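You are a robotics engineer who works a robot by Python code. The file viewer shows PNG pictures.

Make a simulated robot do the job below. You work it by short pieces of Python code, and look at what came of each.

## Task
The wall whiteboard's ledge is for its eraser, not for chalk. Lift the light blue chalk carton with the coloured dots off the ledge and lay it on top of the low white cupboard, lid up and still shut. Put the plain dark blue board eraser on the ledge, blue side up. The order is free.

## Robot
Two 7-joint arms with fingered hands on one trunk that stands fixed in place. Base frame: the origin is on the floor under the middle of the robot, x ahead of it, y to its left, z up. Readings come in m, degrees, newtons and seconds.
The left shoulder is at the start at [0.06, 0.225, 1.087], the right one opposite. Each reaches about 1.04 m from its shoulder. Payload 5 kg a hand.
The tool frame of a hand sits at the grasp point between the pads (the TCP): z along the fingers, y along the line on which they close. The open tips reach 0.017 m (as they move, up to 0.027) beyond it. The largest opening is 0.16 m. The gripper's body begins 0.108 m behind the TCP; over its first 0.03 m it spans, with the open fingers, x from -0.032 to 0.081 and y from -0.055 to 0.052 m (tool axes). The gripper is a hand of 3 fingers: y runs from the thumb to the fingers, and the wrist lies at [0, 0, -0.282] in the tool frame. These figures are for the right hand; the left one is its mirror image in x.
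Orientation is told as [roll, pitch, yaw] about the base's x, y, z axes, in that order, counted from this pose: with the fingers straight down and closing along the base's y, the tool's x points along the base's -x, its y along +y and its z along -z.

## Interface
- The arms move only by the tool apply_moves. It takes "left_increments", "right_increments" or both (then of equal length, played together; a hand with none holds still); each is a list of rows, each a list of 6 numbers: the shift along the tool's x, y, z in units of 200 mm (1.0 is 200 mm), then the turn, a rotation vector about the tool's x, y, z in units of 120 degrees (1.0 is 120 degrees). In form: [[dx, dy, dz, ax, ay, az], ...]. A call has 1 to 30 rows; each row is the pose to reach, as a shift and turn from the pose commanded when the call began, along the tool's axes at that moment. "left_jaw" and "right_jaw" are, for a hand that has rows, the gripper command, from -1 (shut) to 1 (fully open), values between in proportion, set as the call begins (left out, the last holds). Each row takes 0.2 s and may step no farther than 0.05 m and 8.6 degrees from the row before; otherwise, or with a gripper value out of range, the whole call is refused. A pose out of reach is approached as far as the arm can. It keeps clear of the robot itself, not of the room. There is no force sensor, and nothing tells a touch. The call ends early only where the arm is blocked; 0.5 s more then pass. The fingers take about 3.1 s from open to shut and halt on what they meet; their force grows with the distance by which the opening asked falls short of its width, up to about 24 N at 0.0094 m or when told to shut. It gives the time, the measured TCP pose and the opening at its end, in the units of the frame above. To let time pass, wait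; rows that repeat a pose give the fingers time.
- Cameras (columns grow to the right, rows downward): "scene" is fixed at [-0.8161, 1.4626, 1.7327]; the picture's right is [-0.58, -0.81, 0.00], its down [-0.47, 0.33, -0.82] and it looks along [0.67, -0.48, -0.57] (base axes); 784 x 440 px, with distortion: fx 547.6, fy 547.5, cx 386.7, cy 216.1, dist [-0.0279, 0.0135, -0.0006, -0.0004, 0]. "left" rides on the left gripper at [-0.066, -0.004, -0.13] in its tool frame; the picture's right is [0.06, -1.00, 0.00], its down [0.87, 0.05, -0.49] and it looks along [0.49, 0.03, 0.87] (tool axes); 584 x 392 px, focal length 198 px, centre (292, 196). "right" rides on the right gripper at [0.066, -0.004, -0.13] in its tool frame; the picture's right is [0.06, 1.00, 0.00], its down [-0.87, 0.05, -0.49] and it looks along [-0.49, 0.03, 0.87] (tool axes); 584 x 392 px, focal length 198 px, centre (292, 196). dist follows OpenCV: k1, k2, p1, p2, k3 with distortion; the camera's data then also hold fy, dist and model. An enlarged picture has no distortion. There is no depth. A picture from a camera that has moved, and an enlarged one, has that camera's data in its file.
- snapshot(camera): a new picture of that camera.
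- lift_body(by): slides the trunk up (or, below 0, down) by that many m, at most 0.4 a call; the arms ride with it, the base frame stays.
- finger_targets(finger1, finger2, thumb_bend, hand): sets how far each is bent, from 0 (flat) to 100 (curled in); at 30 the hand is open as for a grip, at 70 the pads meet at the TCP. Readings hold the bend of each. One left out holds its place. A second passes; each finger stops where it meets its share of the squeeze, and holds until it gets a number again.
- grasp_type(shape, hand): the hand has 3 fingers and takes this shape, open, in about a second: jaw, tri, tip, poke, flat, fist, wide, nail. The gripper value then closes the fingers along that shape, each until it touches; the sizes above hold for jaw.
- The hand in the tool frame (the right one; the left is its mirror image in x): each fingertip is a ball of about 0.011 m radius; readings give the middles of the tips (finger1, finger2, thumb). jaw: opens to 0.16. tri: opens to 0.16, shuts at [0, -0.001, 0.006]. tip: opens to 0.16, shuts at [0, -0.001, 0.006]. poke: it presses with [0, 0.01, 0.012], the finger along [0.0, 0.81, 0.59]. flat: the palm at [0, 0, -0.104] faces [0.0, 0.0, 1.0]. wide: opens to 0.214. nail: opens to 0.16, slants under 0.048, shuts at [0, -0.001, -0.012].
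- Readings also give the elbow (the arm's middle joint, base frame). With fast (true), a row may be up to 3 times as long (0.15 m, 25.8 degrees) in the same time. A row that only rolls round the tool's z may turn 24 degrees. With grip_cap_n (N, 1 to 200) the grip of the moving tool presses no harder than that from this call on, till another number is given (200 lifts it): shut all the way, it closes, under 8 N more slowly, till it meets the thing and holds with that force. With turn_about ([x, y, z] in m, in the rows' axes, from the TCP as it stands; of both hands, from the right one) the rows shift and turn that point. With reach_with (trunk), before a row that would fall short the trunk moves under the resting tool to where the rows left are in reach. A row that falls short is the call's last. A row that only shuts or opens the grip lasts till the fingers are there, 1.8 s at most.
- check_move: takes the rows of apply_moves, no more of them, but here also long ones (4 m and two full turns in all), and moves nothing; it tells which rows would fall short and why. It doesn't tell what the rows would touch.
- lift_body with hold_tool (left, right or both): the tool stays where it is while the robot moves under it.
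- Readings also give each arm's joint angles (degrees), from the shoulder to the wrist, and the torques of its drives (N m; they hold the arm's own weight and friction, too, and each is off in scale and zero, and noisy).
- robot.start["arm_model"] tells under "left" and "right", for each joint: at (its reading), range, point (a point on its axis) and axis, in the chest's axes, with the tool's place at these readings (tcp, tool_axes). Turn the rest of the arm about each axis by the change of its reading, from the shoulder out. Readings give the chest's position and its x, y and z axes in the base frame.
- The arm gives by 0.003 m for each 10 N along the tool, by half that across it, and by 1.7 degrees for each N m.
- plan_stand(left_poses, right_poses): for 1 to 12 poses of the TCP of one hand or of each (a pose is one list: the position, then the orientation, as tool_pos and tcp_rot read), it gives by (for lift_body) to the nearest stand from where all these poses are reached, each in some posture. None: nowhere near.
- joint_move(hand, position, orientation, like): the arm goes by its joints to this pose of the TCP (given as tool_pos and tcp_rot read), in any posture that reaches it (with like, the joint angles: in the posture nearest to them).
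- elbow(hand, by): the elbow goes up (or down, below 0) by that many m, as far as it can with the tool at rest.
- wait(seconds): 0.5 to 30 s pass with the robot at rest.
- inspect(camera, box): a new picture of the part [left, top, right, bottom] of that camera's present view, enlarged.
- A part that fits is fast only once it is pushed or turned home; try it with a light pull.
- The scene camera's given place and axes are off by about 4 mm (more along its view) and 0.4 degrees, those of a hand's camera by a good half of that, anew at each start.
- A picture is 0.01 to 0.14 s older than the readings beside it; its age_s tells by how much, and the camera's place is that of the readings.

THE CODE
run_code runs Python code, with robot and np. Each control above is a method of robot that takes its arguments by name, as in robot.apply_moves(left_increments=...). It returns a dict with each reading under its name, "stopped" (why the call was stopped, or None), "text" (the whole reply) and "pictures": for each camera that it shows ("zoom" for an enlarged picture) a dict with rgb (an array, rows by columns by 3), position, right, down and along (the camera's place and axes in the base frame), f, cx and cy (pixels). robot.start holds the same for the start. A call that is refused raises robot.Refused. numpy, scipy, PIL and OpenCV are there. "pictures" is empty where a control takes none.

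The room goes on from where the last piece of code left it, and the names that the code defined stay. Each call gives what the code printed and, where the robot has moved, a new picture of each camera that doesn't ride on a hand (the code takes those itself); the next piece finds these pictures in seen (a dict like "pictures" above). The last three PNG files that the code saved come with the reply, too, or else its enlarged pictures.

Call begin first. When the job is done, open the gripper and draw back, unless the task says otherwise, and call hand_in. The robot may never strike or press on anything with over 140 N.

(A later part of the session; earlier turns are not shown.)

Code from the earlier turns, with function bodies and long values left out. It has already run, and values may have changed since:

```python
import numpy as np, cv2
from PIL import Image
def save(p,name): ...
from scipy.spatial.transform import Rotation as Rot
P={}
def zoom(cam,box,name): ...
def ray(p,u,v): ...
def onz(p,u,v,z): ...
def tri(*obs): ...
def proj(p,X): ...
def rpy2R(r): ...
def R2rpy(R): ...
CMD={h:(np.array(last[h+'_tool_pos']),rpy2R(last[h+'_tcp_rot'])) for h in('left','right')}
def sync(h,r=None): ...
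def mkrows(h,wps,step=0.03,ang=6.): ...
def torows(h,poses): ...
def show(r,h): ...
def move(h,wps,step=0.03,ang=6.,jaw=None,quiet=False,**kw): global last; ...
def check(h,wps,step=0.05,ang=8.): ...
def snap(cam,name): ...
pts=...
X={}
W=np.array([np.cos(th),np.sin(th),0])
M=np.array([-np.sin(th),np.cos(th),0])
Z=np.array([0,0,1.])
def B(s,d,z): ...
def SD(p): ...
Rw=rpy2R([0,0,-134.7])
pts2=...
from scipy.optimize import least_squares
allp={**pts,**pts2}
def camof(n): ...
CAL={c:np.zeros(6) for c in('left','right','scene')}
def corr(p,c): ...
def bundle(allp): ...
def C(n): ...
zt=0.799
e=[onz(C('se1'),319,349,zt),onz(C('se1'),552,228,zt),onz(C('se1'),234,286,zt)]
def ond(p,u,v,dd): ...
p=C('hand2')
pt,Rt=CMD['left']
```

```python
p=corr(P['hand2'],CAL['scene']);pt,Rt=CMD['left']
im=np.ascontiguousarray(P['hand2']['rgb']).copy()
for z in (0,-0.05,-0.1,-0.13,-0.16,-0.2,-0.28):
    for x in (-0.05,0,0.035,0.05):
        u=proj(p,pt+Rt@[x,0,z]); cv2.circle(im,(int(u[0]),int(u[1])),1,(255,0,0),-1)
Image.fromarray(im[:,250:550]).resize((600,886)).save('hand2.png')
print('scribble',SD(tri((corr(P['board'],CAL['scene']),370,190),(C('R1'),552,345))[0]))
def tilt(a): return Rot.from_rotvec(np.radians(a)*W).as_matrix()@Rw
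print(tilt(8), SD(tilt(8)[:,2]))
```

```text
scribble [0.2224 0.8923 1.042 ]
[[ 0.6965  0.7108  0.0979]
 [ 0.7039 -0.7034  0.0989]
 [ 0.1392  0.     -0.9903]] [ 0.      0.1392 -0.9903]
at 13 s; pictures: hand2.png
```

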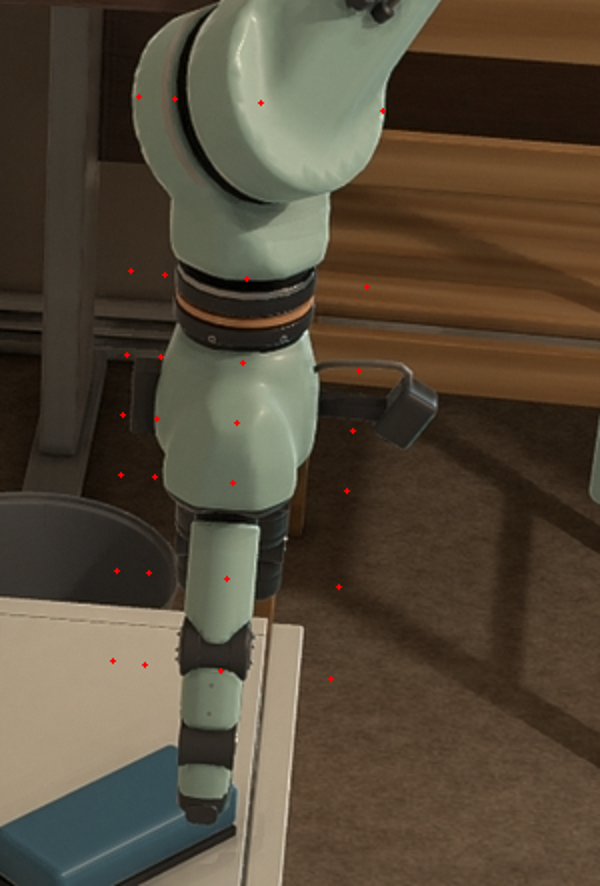

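```python
Rg=tilt(9)
wps=[(B(-0.38,0.50,1.0),Rw),(B(-0.10,0.52,1.0),Rw),(B(0.125,0.70,0.96),Rg)]
r=move('left',wps,jaw=0.69)
r=robot.wait(seconds=0.5); print(r['left_finger_gap'],r['left_fingertips'],r['left_bend'])
tipz=np.mean([t[2] for t in r['left_fingertips']]); tipy=(r['left_fingertips'][2][1]+(r['left_fingertips'][0][1]+r['left_fingertips'][1][1])/2)/2
G=B(0.125,0.853,0.8065)-Rg@[0,tipy,tipz]; print('G',SD(G))
pre=G-Rg[:,2]*0.08
check('left',[(pre,Rg),(G,Rg)])
r=move('left',[(pre,Rg)],step=0.02,jaw=1.0)
snap('left','L5')
zoom('scene',[320,50,420,180],'sg1')
```

```text
t 18.0 stopped None pos [0.5823, 0.4078, 0.9577] rot [-0.2, 9.0, -134.6] gap 0.1347 
  q [20.6, 22.3, 13.0, 102.2, -55.6, 60.7, -47.2] elbow [0.2371, 0.4015, 1.4041] 
  tq [-6.46, -19.11, 3.65, -6.98, -0.05, -0.09, -0.09] bend [36.0, 36.0, 37.0] chest z 1.0869
  err [ 0.0011 -0.0018 -0.0023] rot err [0.1388 0.1405 0.1313]
0.1347 [[-0.0147, 0.0778, 0.0069], [0.0142, 0.0789, 0.007], [0.0005, -0.0801, 0.0047]] [36.0, 36.0, 37.0]
G [0.1259 0.852  0.8126]
every row is in reach
left fingertips at the last pose, as now bent (base frame): [[0.735, 0.452, 0.803], [0.756, 0.473, 0.808], [0.633, 0.574, 0.808]]
t 20.5 stopped None pos [0.6795, 0.5081, 0.8911] rot [-0.1, 9.0, -134.6] gap 0.1595 
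  q [25.7, 40.7, 10.6, 75.4, -54.6, 64.2, -62.2] elbow [0.3234, 0.4307, 1.3106] 
  tq [-8.46, -24.92, 3.28, -7.61, -0.06, -0.15, -0.09] bend [30.0, 30.0, 30.0] chest z 1.0869
  err [-0.0005 -0.0001 -0.0005] rot err [0.0694 0.0703 0.1156]
sg1 (443, 784, 3) {'position': array([-0.8161,  1.4626,  1.7327]), 'right': array([-0.5804, -0.8144,  0.    ]), 'down': array([-0.4665,  0.3324, -0.8197]), 'along': array([ 0.6675, -0.4757, -0.5728]), 'f': 1862.3, 'cx': 448.7, 'cy': 566.2, 'age_s': 0.04}
at 20 s; pictures: scene, L5.png, sg1.png
```

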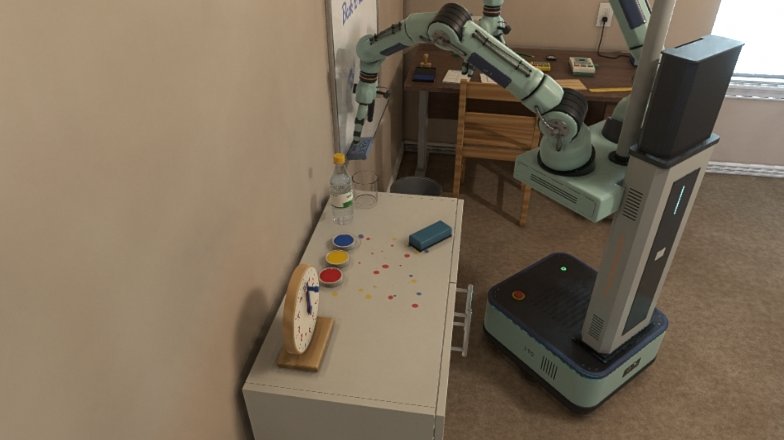

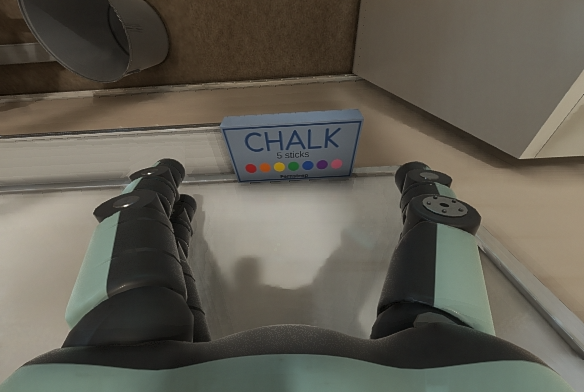

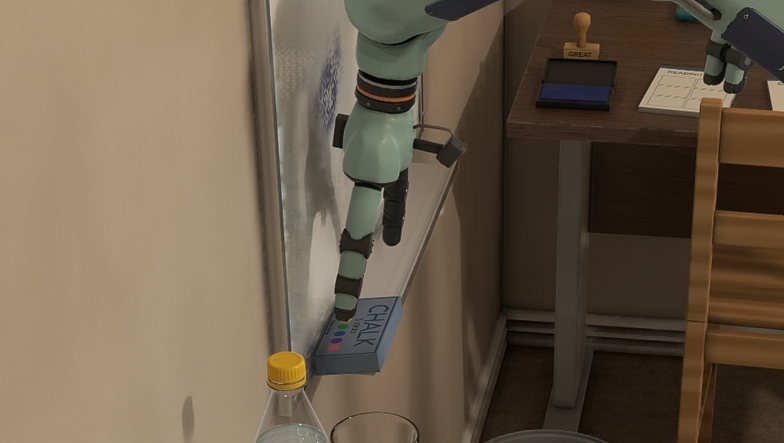

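```python
def overlay(name,pts_,out=None,cam=None):
    p=corr(P[name],CAL[cam or camof(name)]); im=np.ascontiguousarray(P[name]['rgb']).copy()
    for q in pts_:
        u=proj(p,q); cv2.circle(im,(int(round(u[0])),int(round(u[1]))),2,(0,255,0),-1)
    Image.fromarray(im).save((out or name)+'.png')
zoom('left',[205,90,385,210],'lc5')
overlay('lc5',[X[k] for k in pts])
r=move('left',[(G-Rg[:,2]*0.03,Rg)],step=0.012)
snap('left','L6'); overlay('L6',[X[k] for k in pts])
zoom('scene',[335,115,395,170],'sg2')
```

```text
lc5 (392, 584, 3) {'position': array([0.6175, 0.4498, 1.009 ]), 'right': array([-0.6682,  0.7439,  0.0094]), 'down': array([0.5868, 0.5193, 0.6212]), 'along': array([ 0.4573,  0.4206, -0.7836]), 'f': 643.0, 'cx': 282.3, 'cy': 345.2, 'age_s': 0.026}
t 21.9 stopped None pos [0.6858, 0.5136, 0.8421] rot [-0.1, 9.1, -134.6] gap 0.1595 
  q [26.8, 45.0, 9.7, 74.7, -54.5, 59.4, -60.1] elbow [0.3385, 0.4384, 1.2821] 
  tq [-8.37, -25.78, 3.67, -7.49, 0.1, 0.03, -0.15] bend [30.0, 30.0, 30.0] chest z 1.0869
  err [ 0.0003 -0.0001 -0.0002] rot err [ 0.1405 -0.      0.1157]
sg2 (443, 784, 3) {'position': array([-0.8161,  1.4626,  1.7327]), 'right': array([-0.5804, -0.8144,  0.    ]), 'down': array([-0.4665,  0.3324, -0.8197]), 'along': array([ 0.6675, -0.4757, -0.5728]), 'f': 4405.2, 'cx': 566.6, 'cy': 814.0, 'age_s': 0.034}
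at 22 s; pictures: scene, lc5.png, L6.png, sg2.png
```

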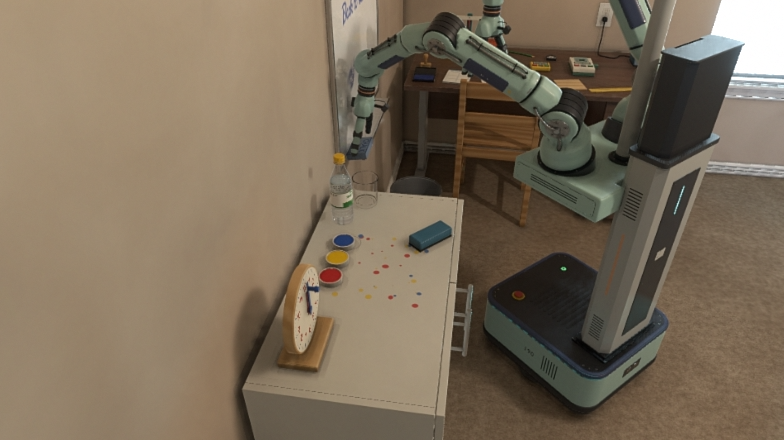

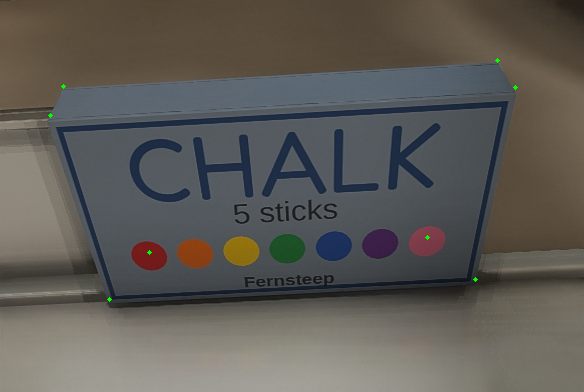

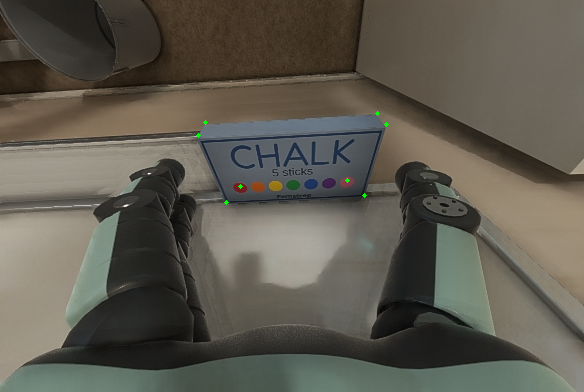

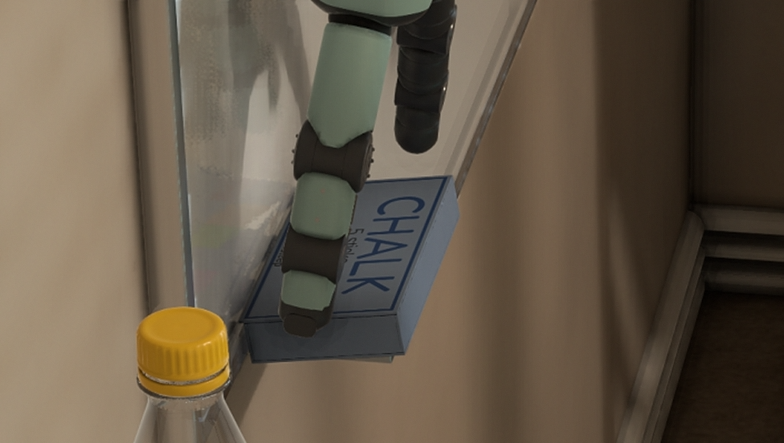

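```python
r=move('left',[(G-Rg[:,2]*0.01,Rg)],step=0.007)
r=move('left',[(G,Rg)],step=0.003)
snap('left','L7')
zoom('scene',[335,120,395,175],'sg3')
zoom('right',[440,150,570,237],'rg3')
```

```text
t 22.9 stopped None pos [0.6877, 0.5158, 0.823] rot [-0.1, 9.1, -134.6] gap 0.1595 
  q [27.2, 46.9, 9.4, 74.0, -54.6, 57.7, -59.3] elbow [0.3465, 0.4413, 1.2718] 
  tq [-8.64, -25.47, 3.44, -7.08, -0.01, -0.22, -0.06] bend [30.0, 30.0, 30.0] chest z 1.0869
  err [ 0.     -0.0002  0.0005] rot err [ 0.1405 -0.      0.1157]
t 24.0 stopped None pos [0.6884, 0.516, 0.8125] rot [-0.1, 9.1, -134.7] gap 0.1595 
  q [28.1, 47.9, 10.5, 73.7, -55.9, 57.4, -58.6] elbow [0.3491, 0.443, 1.2623] 
  tq [-8.37, -26.37, 3.73, -7.16, -0.04, -0.03, -0.05] bend [30.0, 30.0, 30.0] chest z 1.0856
  err [-0.0004 -0.0011 -0.0001] rot err [ 0.1405 -0.0001  0.0157]
sg3 (443, 784, 3) {'position': array([-0.8161,  1.4626,  1.7327]), 'right': array([-0.5804, -0.8144,  0.    ]), 'down': array([-0.4665,  0.3324, -0.8197]), 'along': array([ 0.6675, -0.4757, -0.5728]), 'f': 4411.8, 'cx': 566.9, 'cy': 774.5, 'age_s': 0.042}
rg3 (392, 584, 3) {'position': array([0.4631, 0.06  , 1.1921]), 'right': array([-0.062 ,  0.9981,  0.0007]), 'down': array([0.8696, 0.0537, 0.4908]), 'along': array([ 0.4898,  0.031 , -0.8713]), 'f': 890.2, 'cx': -664.9, 'cy': 207.2, 'age_s': 0.016}
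at 24 s; pictures: scene, L7.png, sg3.png, rg3.png
```

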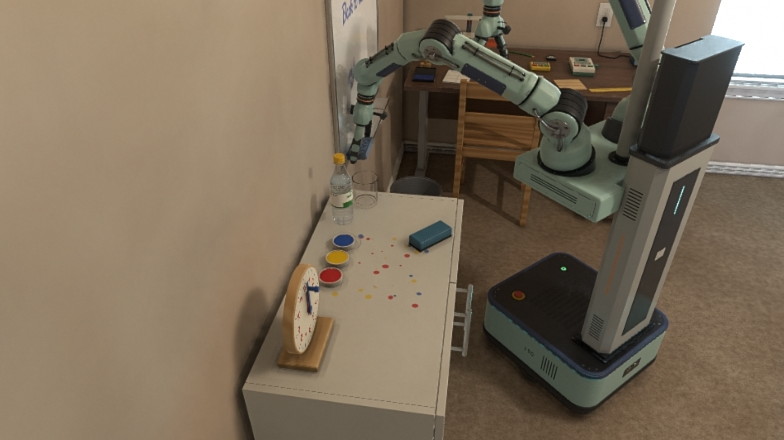

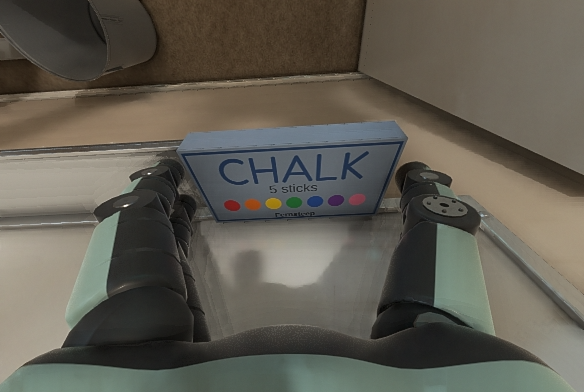

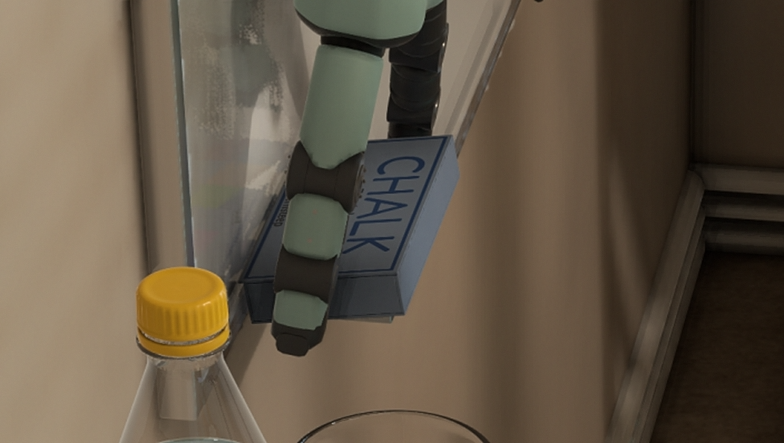

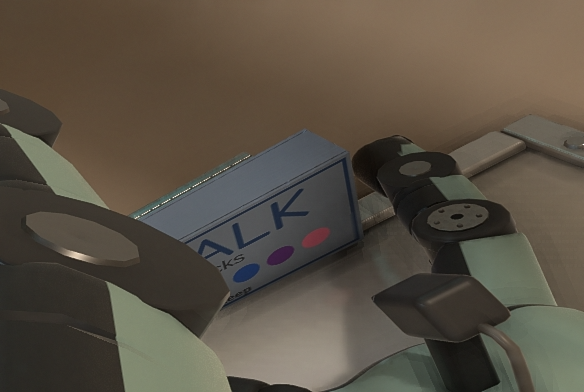

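```python
r=robot.apply_moves(left_increments=[[0]*6]*10,left_jaw=-1,grip_cap_n=7); last=r
show(r,'left'); print(r['left_fingertips'])
r=robot.wait(seconds=0.8); show(r,'left'); print(r['left_fingertips'])
snap('left','L8')
zoom('scene',[335,120,395,175],'sg4')
zoom('right',[440,150,570,237],'rg4')
```

```text
t 27.4 stopped None pos [0.6887, 0.516, 0.8124] rot [0.3, 9.0, -134.5] gap 0.1294 
  q [28.3, 47.8, 10.7, 73.7, -55.6, 57.3, -58.7] elbow [0.3479, 0.4462, 1.2631] 
  tq [-7.58, -24.48, 3.21, -6.19, -0.08, 0.2, -0.17] bend [38.0, 38.0, 37.0] chest z 1.0857
[[-0.0144, 0.074, 0.0056], [0.0151, 0.0736, 0.0064], [-0.0009, -0.0782, 0.0049]]
t 28.2 stopped None pos [0.6887, 0.516, 0.8124] rot [0.3, 9.0, -134.5] gap 0.1294 
  q [28.3, 47.8, 10.7, 73.7, -55.6, 57.3, -58.7] elbow [0.3479, 0.4462, 1.2631] 
  tq [-7.64, -24.49, 3.13, -6.29, -0.06, 0.21, -0.16] bend [38.0, 38.0, 37.0] chest z 1.0857
[[-0.0144, 0.074, 0.0056], [0.0151, 0.0736, 0.0064], [-0.0009, -0.0782, 0.0049]]
sg4 (443, 784, 3) {'position': array([-0.8161,  1.4626,  1.7327]), 'right': array([-0.5804, -0.8144,  0.    ]), 'down': array([-0.4665,  0.3324, -0.8197]), 'along': array([ 0.6675, -0.4757, -0.5728]), 'f': 4411.8, 'cx': 566.9, 'cy': 774.5, 'age_s': 0.026}
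rg4 (392, 584, 3) {'position': array([0.463 , 0.0598, 1.1923]), 'right': array([-0.0621,  0.9981,  0.0008]), 'down': array([0.8695, 0.0537, 0.491 ]), 'along': array([ 0.49  ,  0.0312, -0.8712]), 'f': 890.2, 'cx': -664.9, 'cy': 207.2, 'age_s': 0.033}
at 28 s; pictures: scene, L8.png, sg4.png, rg4.png
```

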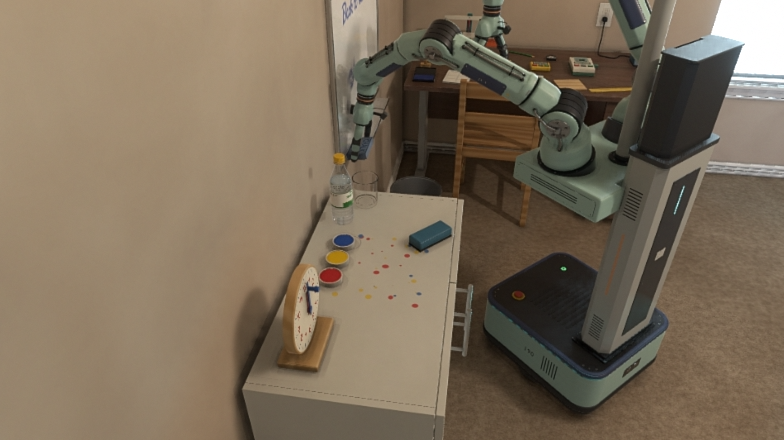

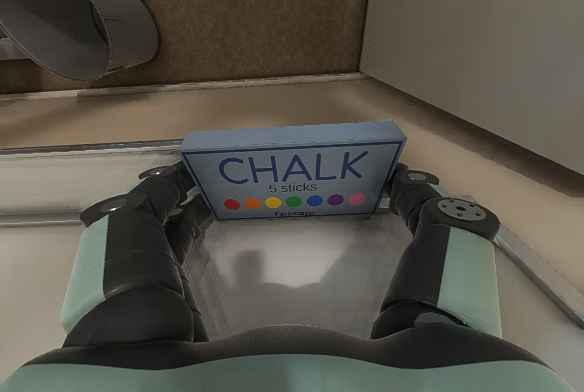

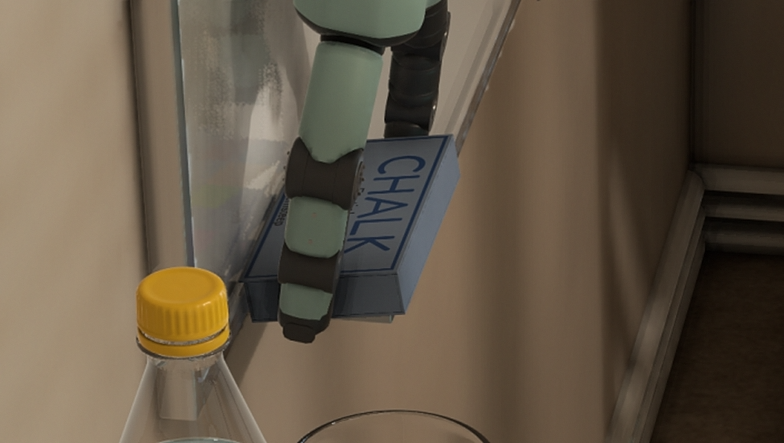

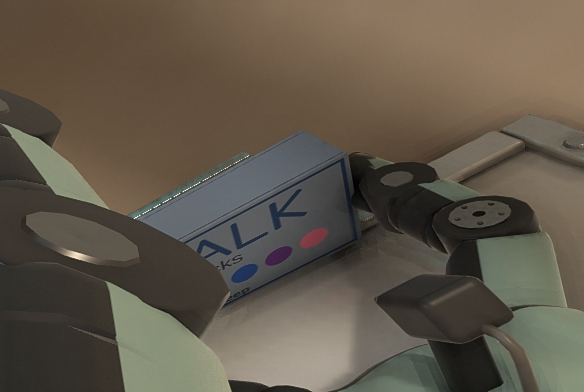

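```python
r=move('left',[(G-Rg[:,2]*0.02,Rg)],step=0.004)
print(r['left_fingertips'])
snap('left','L9')
zoom('scene',[335,115,395,170],'sg5')
zoom('right',[440,150,570,237],'rg5')
```

```text
t 29.6 stopped None pos [0.6871, 0.5146, 0.8303] rot [0.0, 9.1, -134.6] gap 0.1291 
  q [27.5, 46.0, 10.5, 74.4, -55.5, 58.9, -59.2] elbow [0.3443, 0.4438, 1.2733] 
  tq [-8.56, -26.28, 3.67, -7.65, -0.03, -0.01, -0.15] bend [38.0, 38.0, 37.0] chest z 1.0857
  err [ 0.0005 -0.0003 -0.0021] rot err [ 0.0711 -0.0703  0.1   ]
[[-0.0144, 0.074, 0.0056], [0.0152, 0.074, 0.0072], [-0.0009, -0.0782, 0.0049]]
sg5 (443, 784, 3) {'position': array([-0.8161,  1.4626,  1.7327]), 'right': array([-0.5804, -0.8144,  0.    ]), 'down': array([-0.4665,  0.3324, -0.8197]), 'along': array([ 0.6675, -0.4757, -0.5728]), 'f': 4405.2, 'cx': 566.6, 'cy': 814.0, 'age_s': 0.043}
rg5 (392, 584, 3) {'position': array([0.4632, 0.06  , 1.1922]), 'right': array([-0.062 ,  0.9981,  0.0006]), 'down': array([0.8696, 0.0537, 0.4908]), 'along': array([ 0.4898,  0.031 , -0.8713]), 'f': 890.2, 'cx': -664.9, 'cy': 207.2, 'age_s': 0.017}
at 30 s; pictures: scene, L9.png, sg5.png, rg5.png
```

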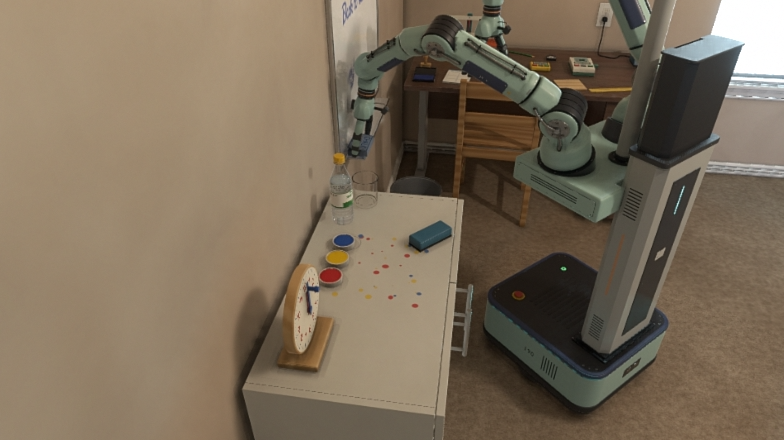

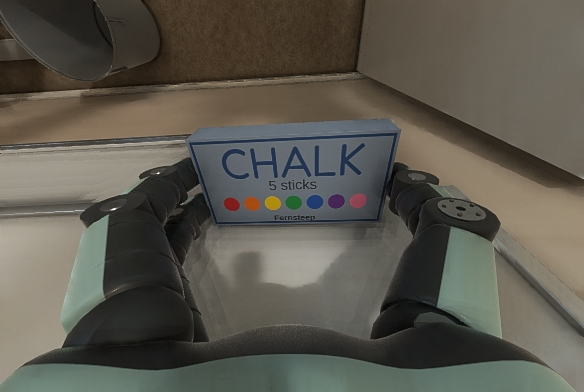

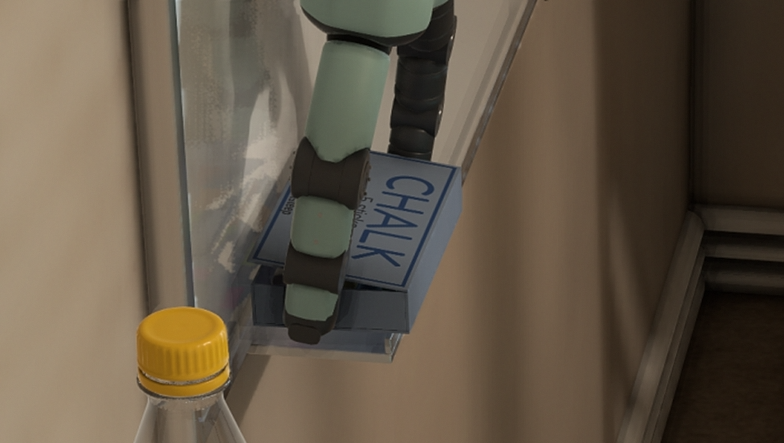

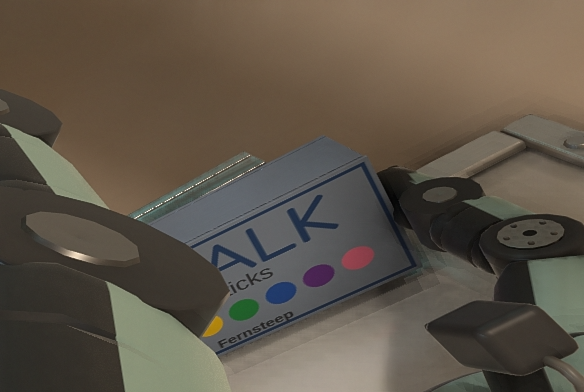

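```python
zoom('scene',[343,132,383,164],'sg6')
zoom('left',[140,110,260,250],'lg6a')
zoom('left',[340,105,460,245],'lg6b')
```

```text
sg6 (443, 784, 3) {'position': array([-0.8161,  1.4626,  1.7327]), 'right': array([-0.5804, -0.8144,  0.    ]), 'down': array([-0.4665,  0.3324, -0.8197]), 'along': array([ 0.6675, -0.4757, -0.5728]), 'f': 7589.3, 'cx': 720.4, 'cy': 1165.9, 'age_s': 0.043}
lg6a (392, 584, 3) {'position': array([0.6248, 0.4556, 0.9501]), 'right': array([-0.6674,  0.7446,  0.0109]), 'down': array([0.587 , 0.5171, 0.623 ]), 'along': array([ 0.4583,  0.4222, -0.7822]), 'f': 554.9, 'cx': 549.6, 'cy': 240.8, 'age_s': 0.029}
lg6b (392, 584, 3) {'position': array([0.6248, 0.4556, 0.9501]), 'right': array([-0.6674,  0.7446,  0.0109]), 'down': array([0.587 , 0.5171, 0.623 ]), 'along': array([ 0.4583,  0.4222, -0.7822]), 'f': 554.9, 'cx': -10.4, 'cy': 254.8, 'age_s': 0.029}
at 30 s; pictures: sg6.png, lg6a.png, lg6b.png
```

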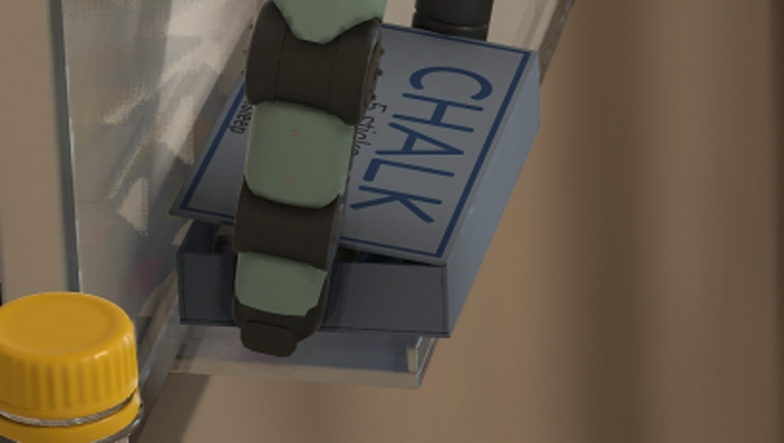

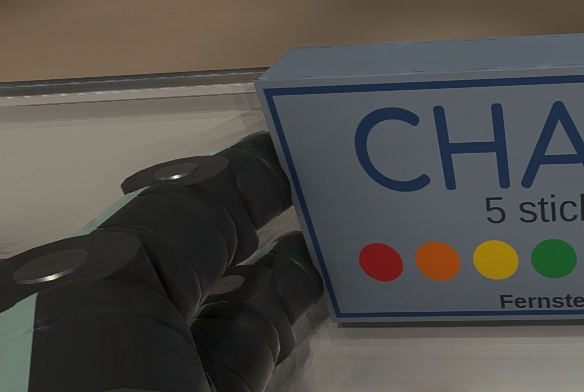

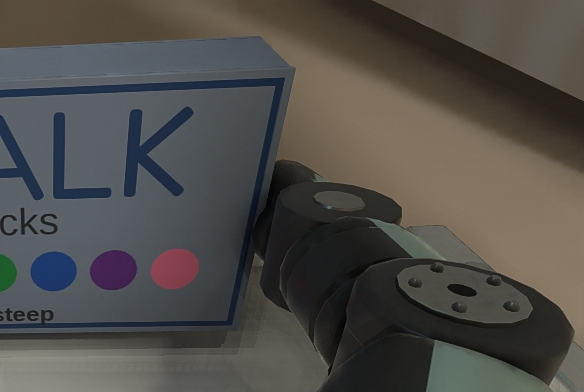

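```python
r=move('left',[(G-Rg[:,2]*0.007,Rg)],step=0.003)
zoom('scene',[343,132,383,164],'sg7')
r=move('left',[(G,Rg)],step=0.002)
zoom('scene',[343,132,383,164],'sg8')
snap('left','L10')
```

```text
t 31.2 stopped None pos [0.6883, 0.5165, 0.8206] rot [0.3, 9.2, -134.4] gap 0.1287 
  q [27.9, 47.1, 10.5, 73.9, -55.3, 57.8, -59.0] elbow [0.3481, 0.4438, 1.2668] 
  tq [-8.12, -23.43, 3.69, -6.04, 0.27, 0.16, -0.26] bend [39.0, 38.0, 37.0] chest z 1.0857
  err [0.0003 0.0002 0.0011] rot err [-0.0653 -0.3514  0.2526]
sg7 (443, 784, 3) {'position': array([-0.8161,  1.4626,  1.7327]), 'right': array([-0.5804, -0.8144,  0.    ]), 'down': array([-0.4665,  0.3324, -0.8197]), 'along': array([ 0.6675, -0.4757, -0.5728]), 'f': 7589.3, 'cx': 720.4, 'cy': 1165.9, 'age_s': 0.031}
t 32.4 stopped None pos [0.6887, 0.5157, 0.8151] rot [0.4, 9.2, -134.4] gap 0.1289 
  q [28.1, 47.5, 10.5, 73.9, -55.3, 57.1, -58.8] elbow [0.3463, 0.4469, 1.2642] 
  tq [-8.28, -22.25, 3.17, -5.68, 0.15, -0.11, -0.1] bend [39.0, 39.0, 37.0] chest z 1.0857
  err [-0.0001 -0.0014  0.0025] rot err [-0.1346 -0.4218  0.2367]
sg8 (443, 784, 3) {'position': array([-0.8161,  1.4626,  1.7327]), 'right': array([-0.5804, -0.8144,  0.    ]), 'down': array([-0.4665,  0.3324, -0.8197]), 'along': array([ 0.6675, -0.4757, -0.5728]), 'f': 7589.3, 'cx': 720.4, 'cy': 1165.9, 'age_s': 0.016}
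at 32 s; pictures: scene, sg7.png, sg8.png, L10.png
```

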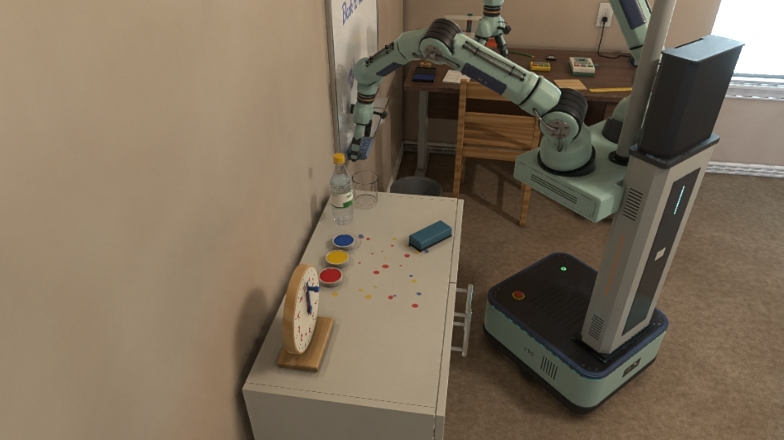

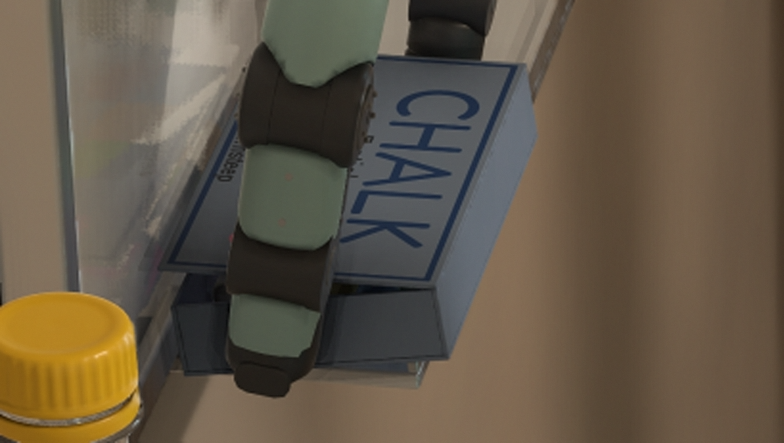

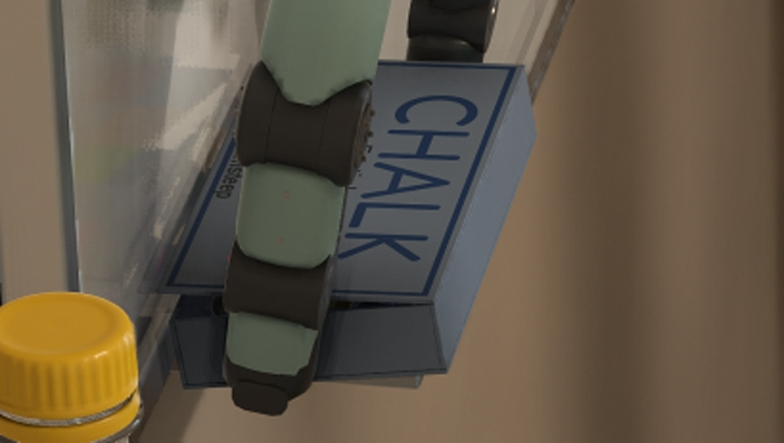

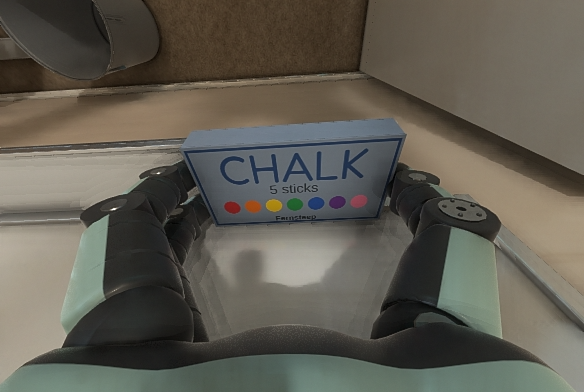

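```python
r=move('left',[(G+Z*0.0015,Rg)]*6,jaw=1.0)
r=robot.wait(seconds=0.6); show(r,'left')
zoom('scene',[343,132,383,164],'sg9')
snap('left','L11'); overlay('L11',[X[k] for k in pts])
```

```text
t 33.9 stopped None pos [0.6886, 0.5154, 0.8151] rot [0.0, 9.1, -134.5] gap 0.1597 
  q [27.8, 47.7, 10.2, 73.7, -55.5, 57.5, -58.7] elbow [0.3484, 0.4451, 1.2641] 
  tq [-8.42, -25.92, 3.64, -7.25, 0.03, -0.1, -0.1] bend [30.0, 30.0, 30.0] chest z 1.0857
  err [-0.0002 -0.0017  0.001 ] rot err [ 0.0712 -0.0702  0.2   ]
t 34.5 stopped None pos [0.6886, 0.5155, 0.8152] rot [0.0, 9.1, -134.5] gap 0.1597 
  q [27.8, 47.7, 10.2, 73.7, -55.5, 57.5, -58.7] elbow [0.3484, 0.4451, 1.2641] 
  tq [-8.3, -26.02, 3.6, -7.13, 0.06, -0.11, -0.13] bend [30.0, 30.0, 29.0] chest z 1.0857
sg9 (443, 784, 3) {'position': array([-0.8161,  1.4626,  1.7327]), 'right': array([-0.5804, -0.8144,  0.    ]), 'down': array([-0.4665,  0.3324, -0.8197]), 'along': array([ 0.6675, -0.4757, -0.5728]), 'f': 7589.3, 'cx': 720.4, 'cy': 1165.9, 'age_s': 0.034}
at 35 s; pictures: scene, sg9.png, L11.png
```

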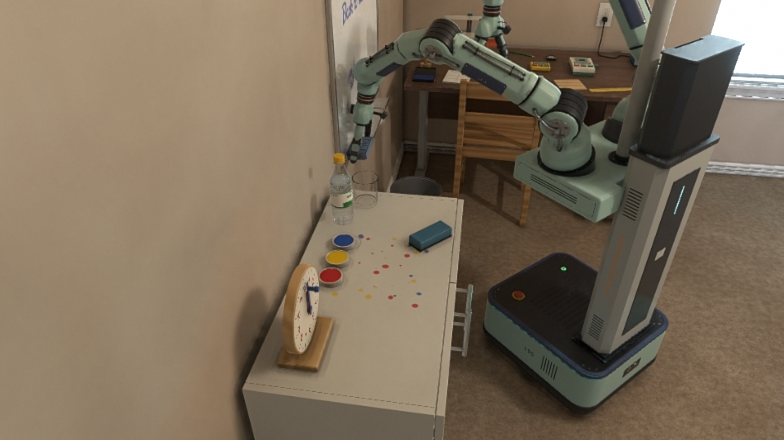

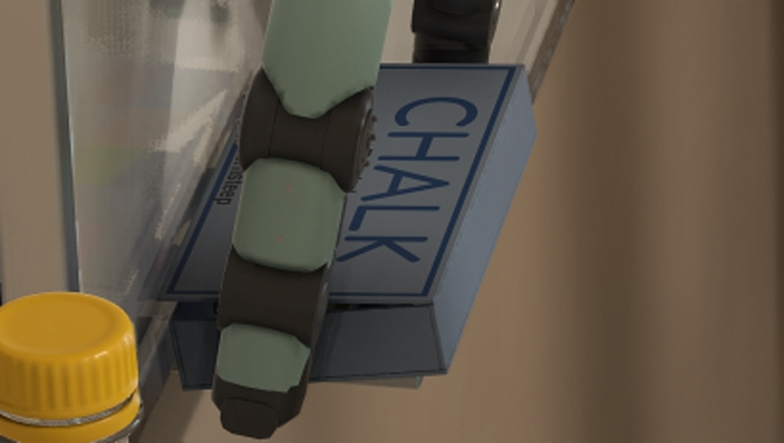

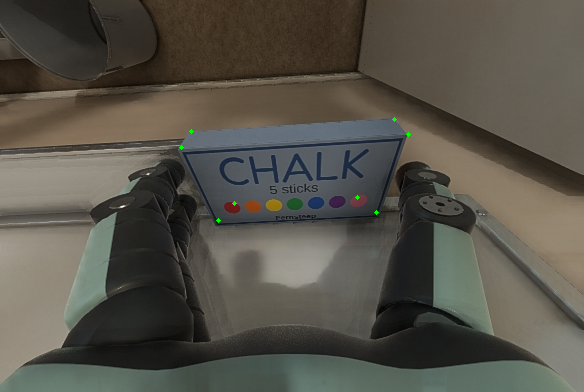

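```python
r=move('left',[(G-Rg[:,2]*0.03,Rg)],step=0.006)
r=move('left',[(G-Rg[:,2]*0.09,Rg)],step=0.02)
zoom('scene',[343,134,379,162],'sg10')
zoom('left',[205,90,385,210],'lc10')
zoom('right',[460,165,540,220],'rg10')
```

```text
t 35.9 stopped None pos [0.6858, 0.5142, 0.8416] rot [0.0, 9.1, -134.6] gap 0.1597 
  q [27.1, 45.1, 10.3, 74.5, -55.1, 59.7, -59.9] elbow [0.3399, 0.4401, 1.2796] 
  tq [-8.42, -25.47, 3.55, -7.37, 0.0, -0.01, -0.09] bend [30.0, 30.0, 29.0] chest z 1.0857
  err [ 0.0003  0.0005 -0.0007] rot err [ 0.0711 -0.0703  0.1   ]
t 37.0 stopped None pos [0.6804, 0.5048, 0.9014] rot [0.0, 9.1, -134.6] gap 0.1597 
  q [25.3, 39.8, 10.5, 75.3, -54.4, 65.1, -62.8] elbow [0.3196, 0.4307, 1.3101] 
  tq [-8.09, -24.42, 3.54, -7.97, 0.05, -0.01, -0.16] bend [30.0, 30.0, 29.0] chest z 1.0857
  err [ 0.0015 -0.0023 -0.0001] rot err [ 0.0711 -0.0703  0.1   ]
sg10 (443, 784, 3) {'position': array([-0.8161,  1.4626,  1.7327]), 'right': array([-0.5804, -0.8144,  0.    ]), 'down': array([-0.4665,  0.3324, -0.8197]), 'along': array([ 0.6675, -0.4757, -0.5728]), 'f': 8491.2, 'cx': 790.3, 'cy': 1278.1, 'age_s': 0.042}
lc10 (392, 584, 3) {'position': array([0.6179, 0.4492, 1.0192]), 'right': array([-0.6673,  0.7447,  0.0088]), 'down': array([0.5864, 0.5181, 0.6227]), 'along': array([ 0.4592,  0.4207, -0.7825]), 'f': 643.0, 'cx': 282.3, 'cy': 345.2, 'age_s': 0.027}
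rg10 (392, 584, 3) {'position': array([0.4632, 0.06  , 1.1921]), 'right': array([-0.0621,  0.9981,  0.0006]), 'down': array([0.8697, 0.0538, 0.4907]), 'along': array([ 0.4897,  0.0309, -0.8714]), 'f': 1412.4, 'cx': -1190.5, 'cy': 220.9, 'age_s': 0.015}
at 37 s; pictures: scene, sg10.png, lc10.png, rg10.png
```

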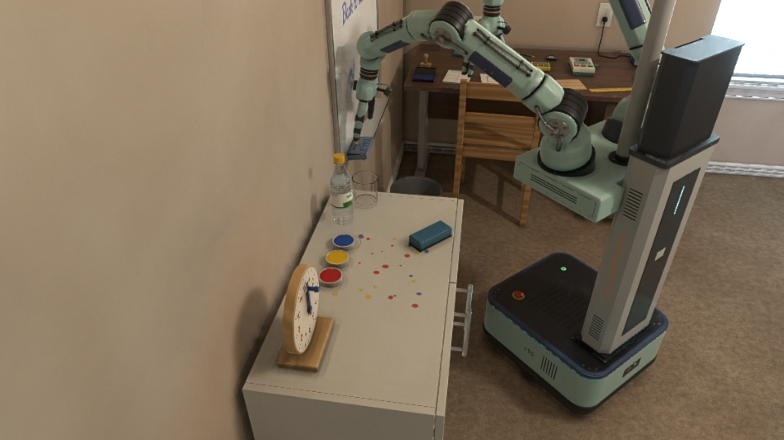

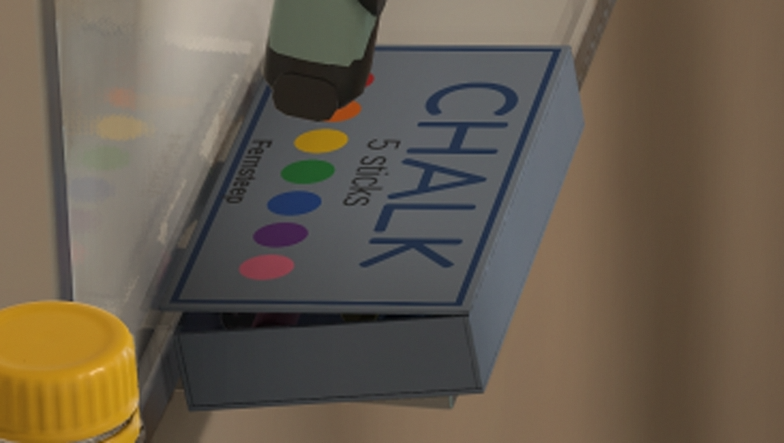

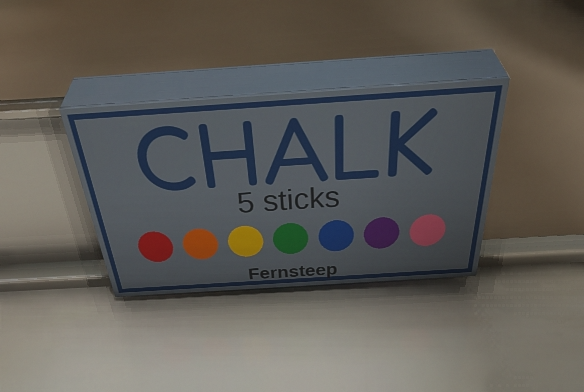

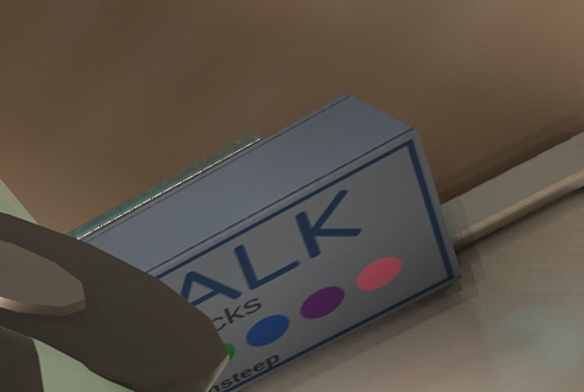

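```python
def T(*o): 
    x,e=tri(*[(C(n),u,v) for n,u,v in o]); return SD(x),e
print('lid near back',T(('sg10',161,307),('lc10',477,274),('rg10',459,279)))
print('lid near front',T(('sg10',470,311),('lc10',509,77),('rg10',418,128)))
print('bot near front',T(('sg10',484,391),('lc10',494,49),('rg10',350,96)))
print('lid far front',T(('sg10',568,46),('lc10',61,108)))
print('pink',T(('sg10',266,267),('lc10',427,230),('rg10',379,273)))
def ons(p,u,v,ss):
    o,d=ray(p,u,v); return o+d*(ss-o@W)/(d@W)
s0=T(('sg10',470,311),('lc10',509,77),('rg10',418,128))[0][0]
for nm,uv in dict(lidback=(161,307),lidfront=(470,311),bodytopback=(174,335),bodytopfront=(468,317),botback=(188,409),botfront=(484,391)).items():
    print(nm,SD(ons(C('sg10'),*uv,s0)))
zoom('scene',[345,148,361,162],'sg11')
save(P['sg2'],'sg2.png')
a=P['sc1']['rgb'][300:400,240:417]; Image.fromarray(a).resize((885,500),Image.BICUBIC).save('sc1crop.png')
```

```text
lid near back (array([0.0574, 0.886 , 0.8169]), [0.0006, 0.0009, 0.0005])
lid near front (array([0.0573, 0.8145, 0.821 ]), [0.0006, 0.001, 0.0007])
bot near front (array([0.0573, 0.8119, 0.8011]), [0.0007, 0.0007, 0.0002])
lid far front (array([0.1924, 0.8162, 0.8206]), [0.0001, 0.0001])
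pink (array([0.0769, 0.8657, 0.8182]), [0.0004, 0.0009, 0.0006])
lidback [0.0573 0.8855 0.8167]
lidfront [0.0573 0.8139 0.8212]
bodytopback [0.0573 0.8828 0.8097]
bodytopfront [0.0573 0.8144 0.8197]
botback [0.0573 0.8805 0.7908]
botfront [0.0573 0.8113 0.801 ]
sg11 (443, 784, 3) {'position': array([-0.8161,  1.4626,  1.7327]), 'right': array([-0.5804, -0.8144,  0.    ]), 'down': array([-0.4665,  0.3324, -0.8197]), 'along': array([ 0.6675, -0.4757, -0.5728]), 'f': 8491.2, 'cx': 914.4, 'cy': 1169.5, 'age_s': 0.042}
at 37 s; pictures: sg11.png, sg2.png, sc1crop.png
```

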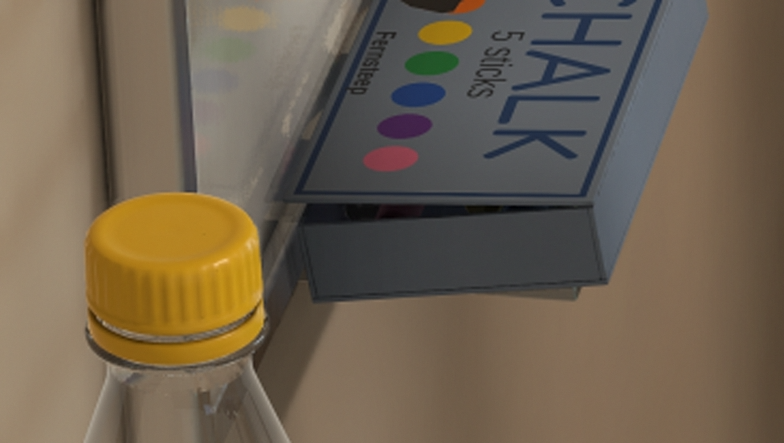

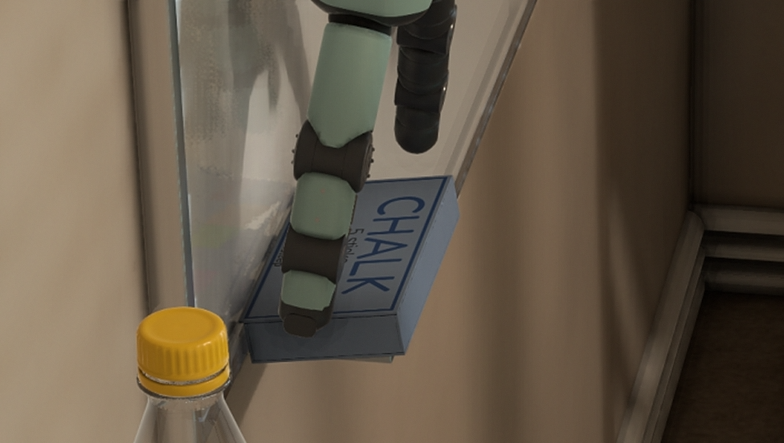

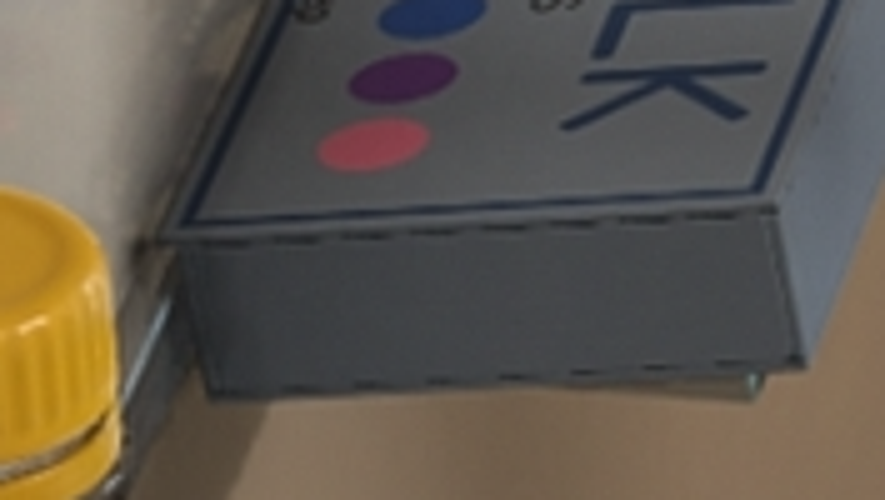

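```python
def tiltR(a): return Rot.from_rotvec(np.radians(a)*W).as_matrix()@rpy2R([0,0,45.3])
wps=[(B(0.30,0.52,0.95),tiltR(25)),(B(0.22,0.62,0.84),tiltR(52)),(B(0.135,0.68,0.80),tiltR(58))]
check('right',wps)
```

```text
every row is in reach
right fingertips at the last pose, as now bent (base frame): [[0.51, 0.45, 0.784], [0.521, 0.461, 0.81], [0.644, 0.326, 0.798]]
at 37 s; pictures: scene
```

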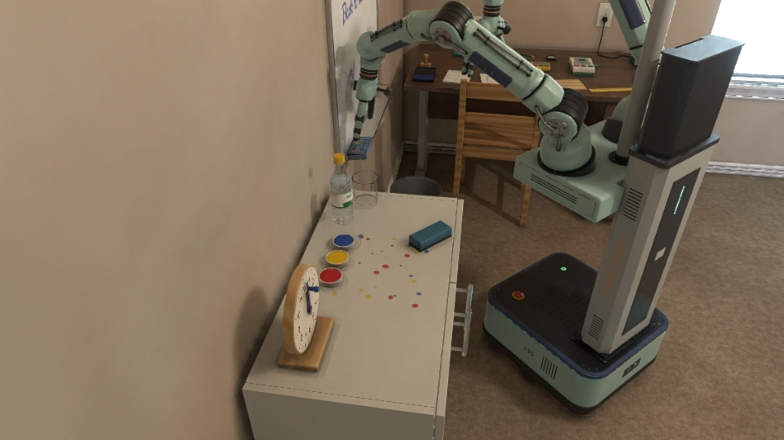

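```python
r=move('right',wps[:2])
print(r['left_tool_pos'],r['left_elbow'])
snap('right','R2')
```

```text
t 40.4 stopped None pos [0.5942, 0.2852, 0.8405] rot [-0.1, -52.1, 45.7] gap 0.1601 
  q [-64.4, 69.7, -32.5, 105.3, -12.2, -35.1, -49.3] elbow [0.2479, 0.0558, 1.3074] 
  tq [-3.24, -18.76, -3.88, -6.53, 0.25, -0.69, -0.07] bend [30.0, 30.0, 30.0] chest z 1.0861
  err [ 0.0017 -0.0007  0.0005] rot err [ 0.0282 -0.114   0.3211]
[0.6803, 0.505, 0.9013] [0.3205, 0.4321, 1.3109]
at 40 s; pictures: scene, R2.png
```

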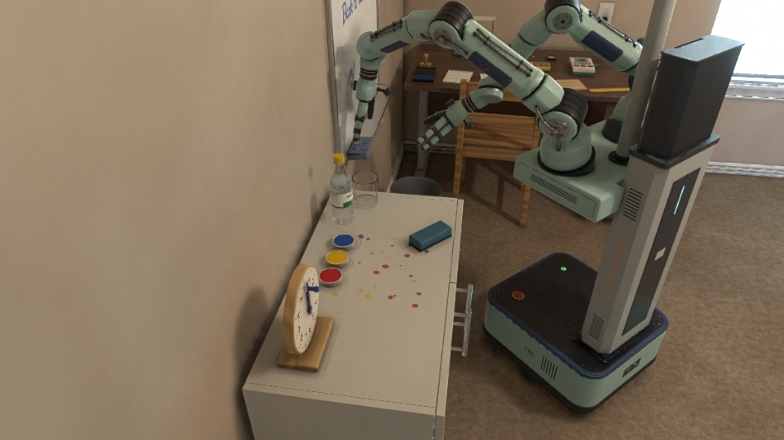

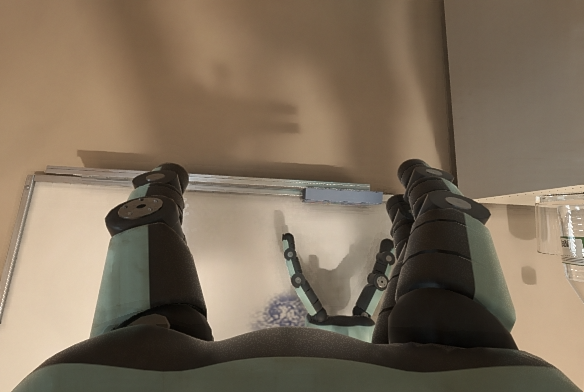

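```python
r=move('right',[(B(0.13,0.68,0.82),tiltR(58))])
def zoomat(cam,Xc,halfw,name,flip=False,keep=True):
    p=robot.snapshot(camera=cam)['pictures'][cam]; c=proj(corr(p,CAL[cam]),Xc)
    dist=(np.array(Xc)-p['position'])@p['along']; hw=halfw/dist*p['f']; H,Wd=p['rgb'].shape[:2]; hh=hw*H/Wd
    z=robot.inspect(camera=cam,box=[max(0,int(c[0]-hw)),max(0,int(c[1]-hh)),min(Wd,int(c[0]+hw)),min(H,int(c[1]+hh))])['pictures']['zoom']
    P[name]=z
    if keep: Image.fromarray(z['rgb'][::-1,::-1] if flip else z['rgb']).save(name+'.png')
    return z
def tips(r,h='left'):
    p=np.array(r[h+'_tool_pos']);Rr=rpy2R(r[h+'_tcp_rot'])
    return [p+Rr@np.array(t) for t in r[h+'_fingertips']]
def hold(h,n=5,jaw=None,**kw):
    return move(h,[CMD[h]]*n,jaw=jaw,quiet=True,**kw)
for shape in ('jaw','tip','nail'):
    if shape!='jaw': robot.grasp_type(shape=shape,hand='left')
    hold('left',5,jaw=0.625); r=robot.wait(seconds=0.6)
    print(shape,r['left_finger_gap'],r['left_fingertips'],r['left_bend'])
    zoomat('right',CMD['left'][0]+Z*0.02,0.12,'r_'+shape,keep=False)
    p=C('r_'+shape); im=np.ascontiguousarray(P['r_'+shape]['rgb']).copy()
    for t in tips(r):
        u=proj(p,t); rad=0.011*p['f']/((t-p['position'])@p['along'])
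        cv2.circle(im,(int(u[0]),int(u[1])),int(rad),(0,255,0),1)
    Image.fromarray(im[::-1,::-1]).resize((1168,784),Image.BICUBIC).save('r_'+shape+'.png')
```

```text
t 41.6 stopped None pos [0.572, 0.3923, 0.8211] rot [0.3, -58.0, 45.0] gap 0.1601 
  q [-72.9, 81.5, -33.4, 93.2, 2.9, -33.7, -50.0] elbow [0.2005, 0.118, 1.2436] 
  tq [-1.85, -20.97, -5.62, -6.72, 0.13, -0.87, -0.01] bend [30.0, 30.0, 30.0] chest z 1.086
  err [0.0013 0.0004 0.0011] rot err [ 0.1121  0.1127 -0.0456]
jaw 0.1288 [[-0.0143, 0.076, 0.0065], [0.0143, 0.0757, 0.0061], [-0.0001, -0.0771, 0.0044]] [37.0, 37.0, 38.0]
tip 0.1294 [[-0.0154, 0.0763, 0.0054], [0.0154, 0.0764, 0.0062], [0.0004, -0.0767, 0.0053]] [37.0, 37.0, 38.0]
nail 0.1287 [[-0.0146, 0.0764, 0.0058], [0.015, 0.076, 0.005], [0.0002, -0.0762, 0.0049]] [38.0, 37.0, 38.0]
at 53 s; pictures: scene, r_jaw.png, r_tip.png, r_nail.png
```

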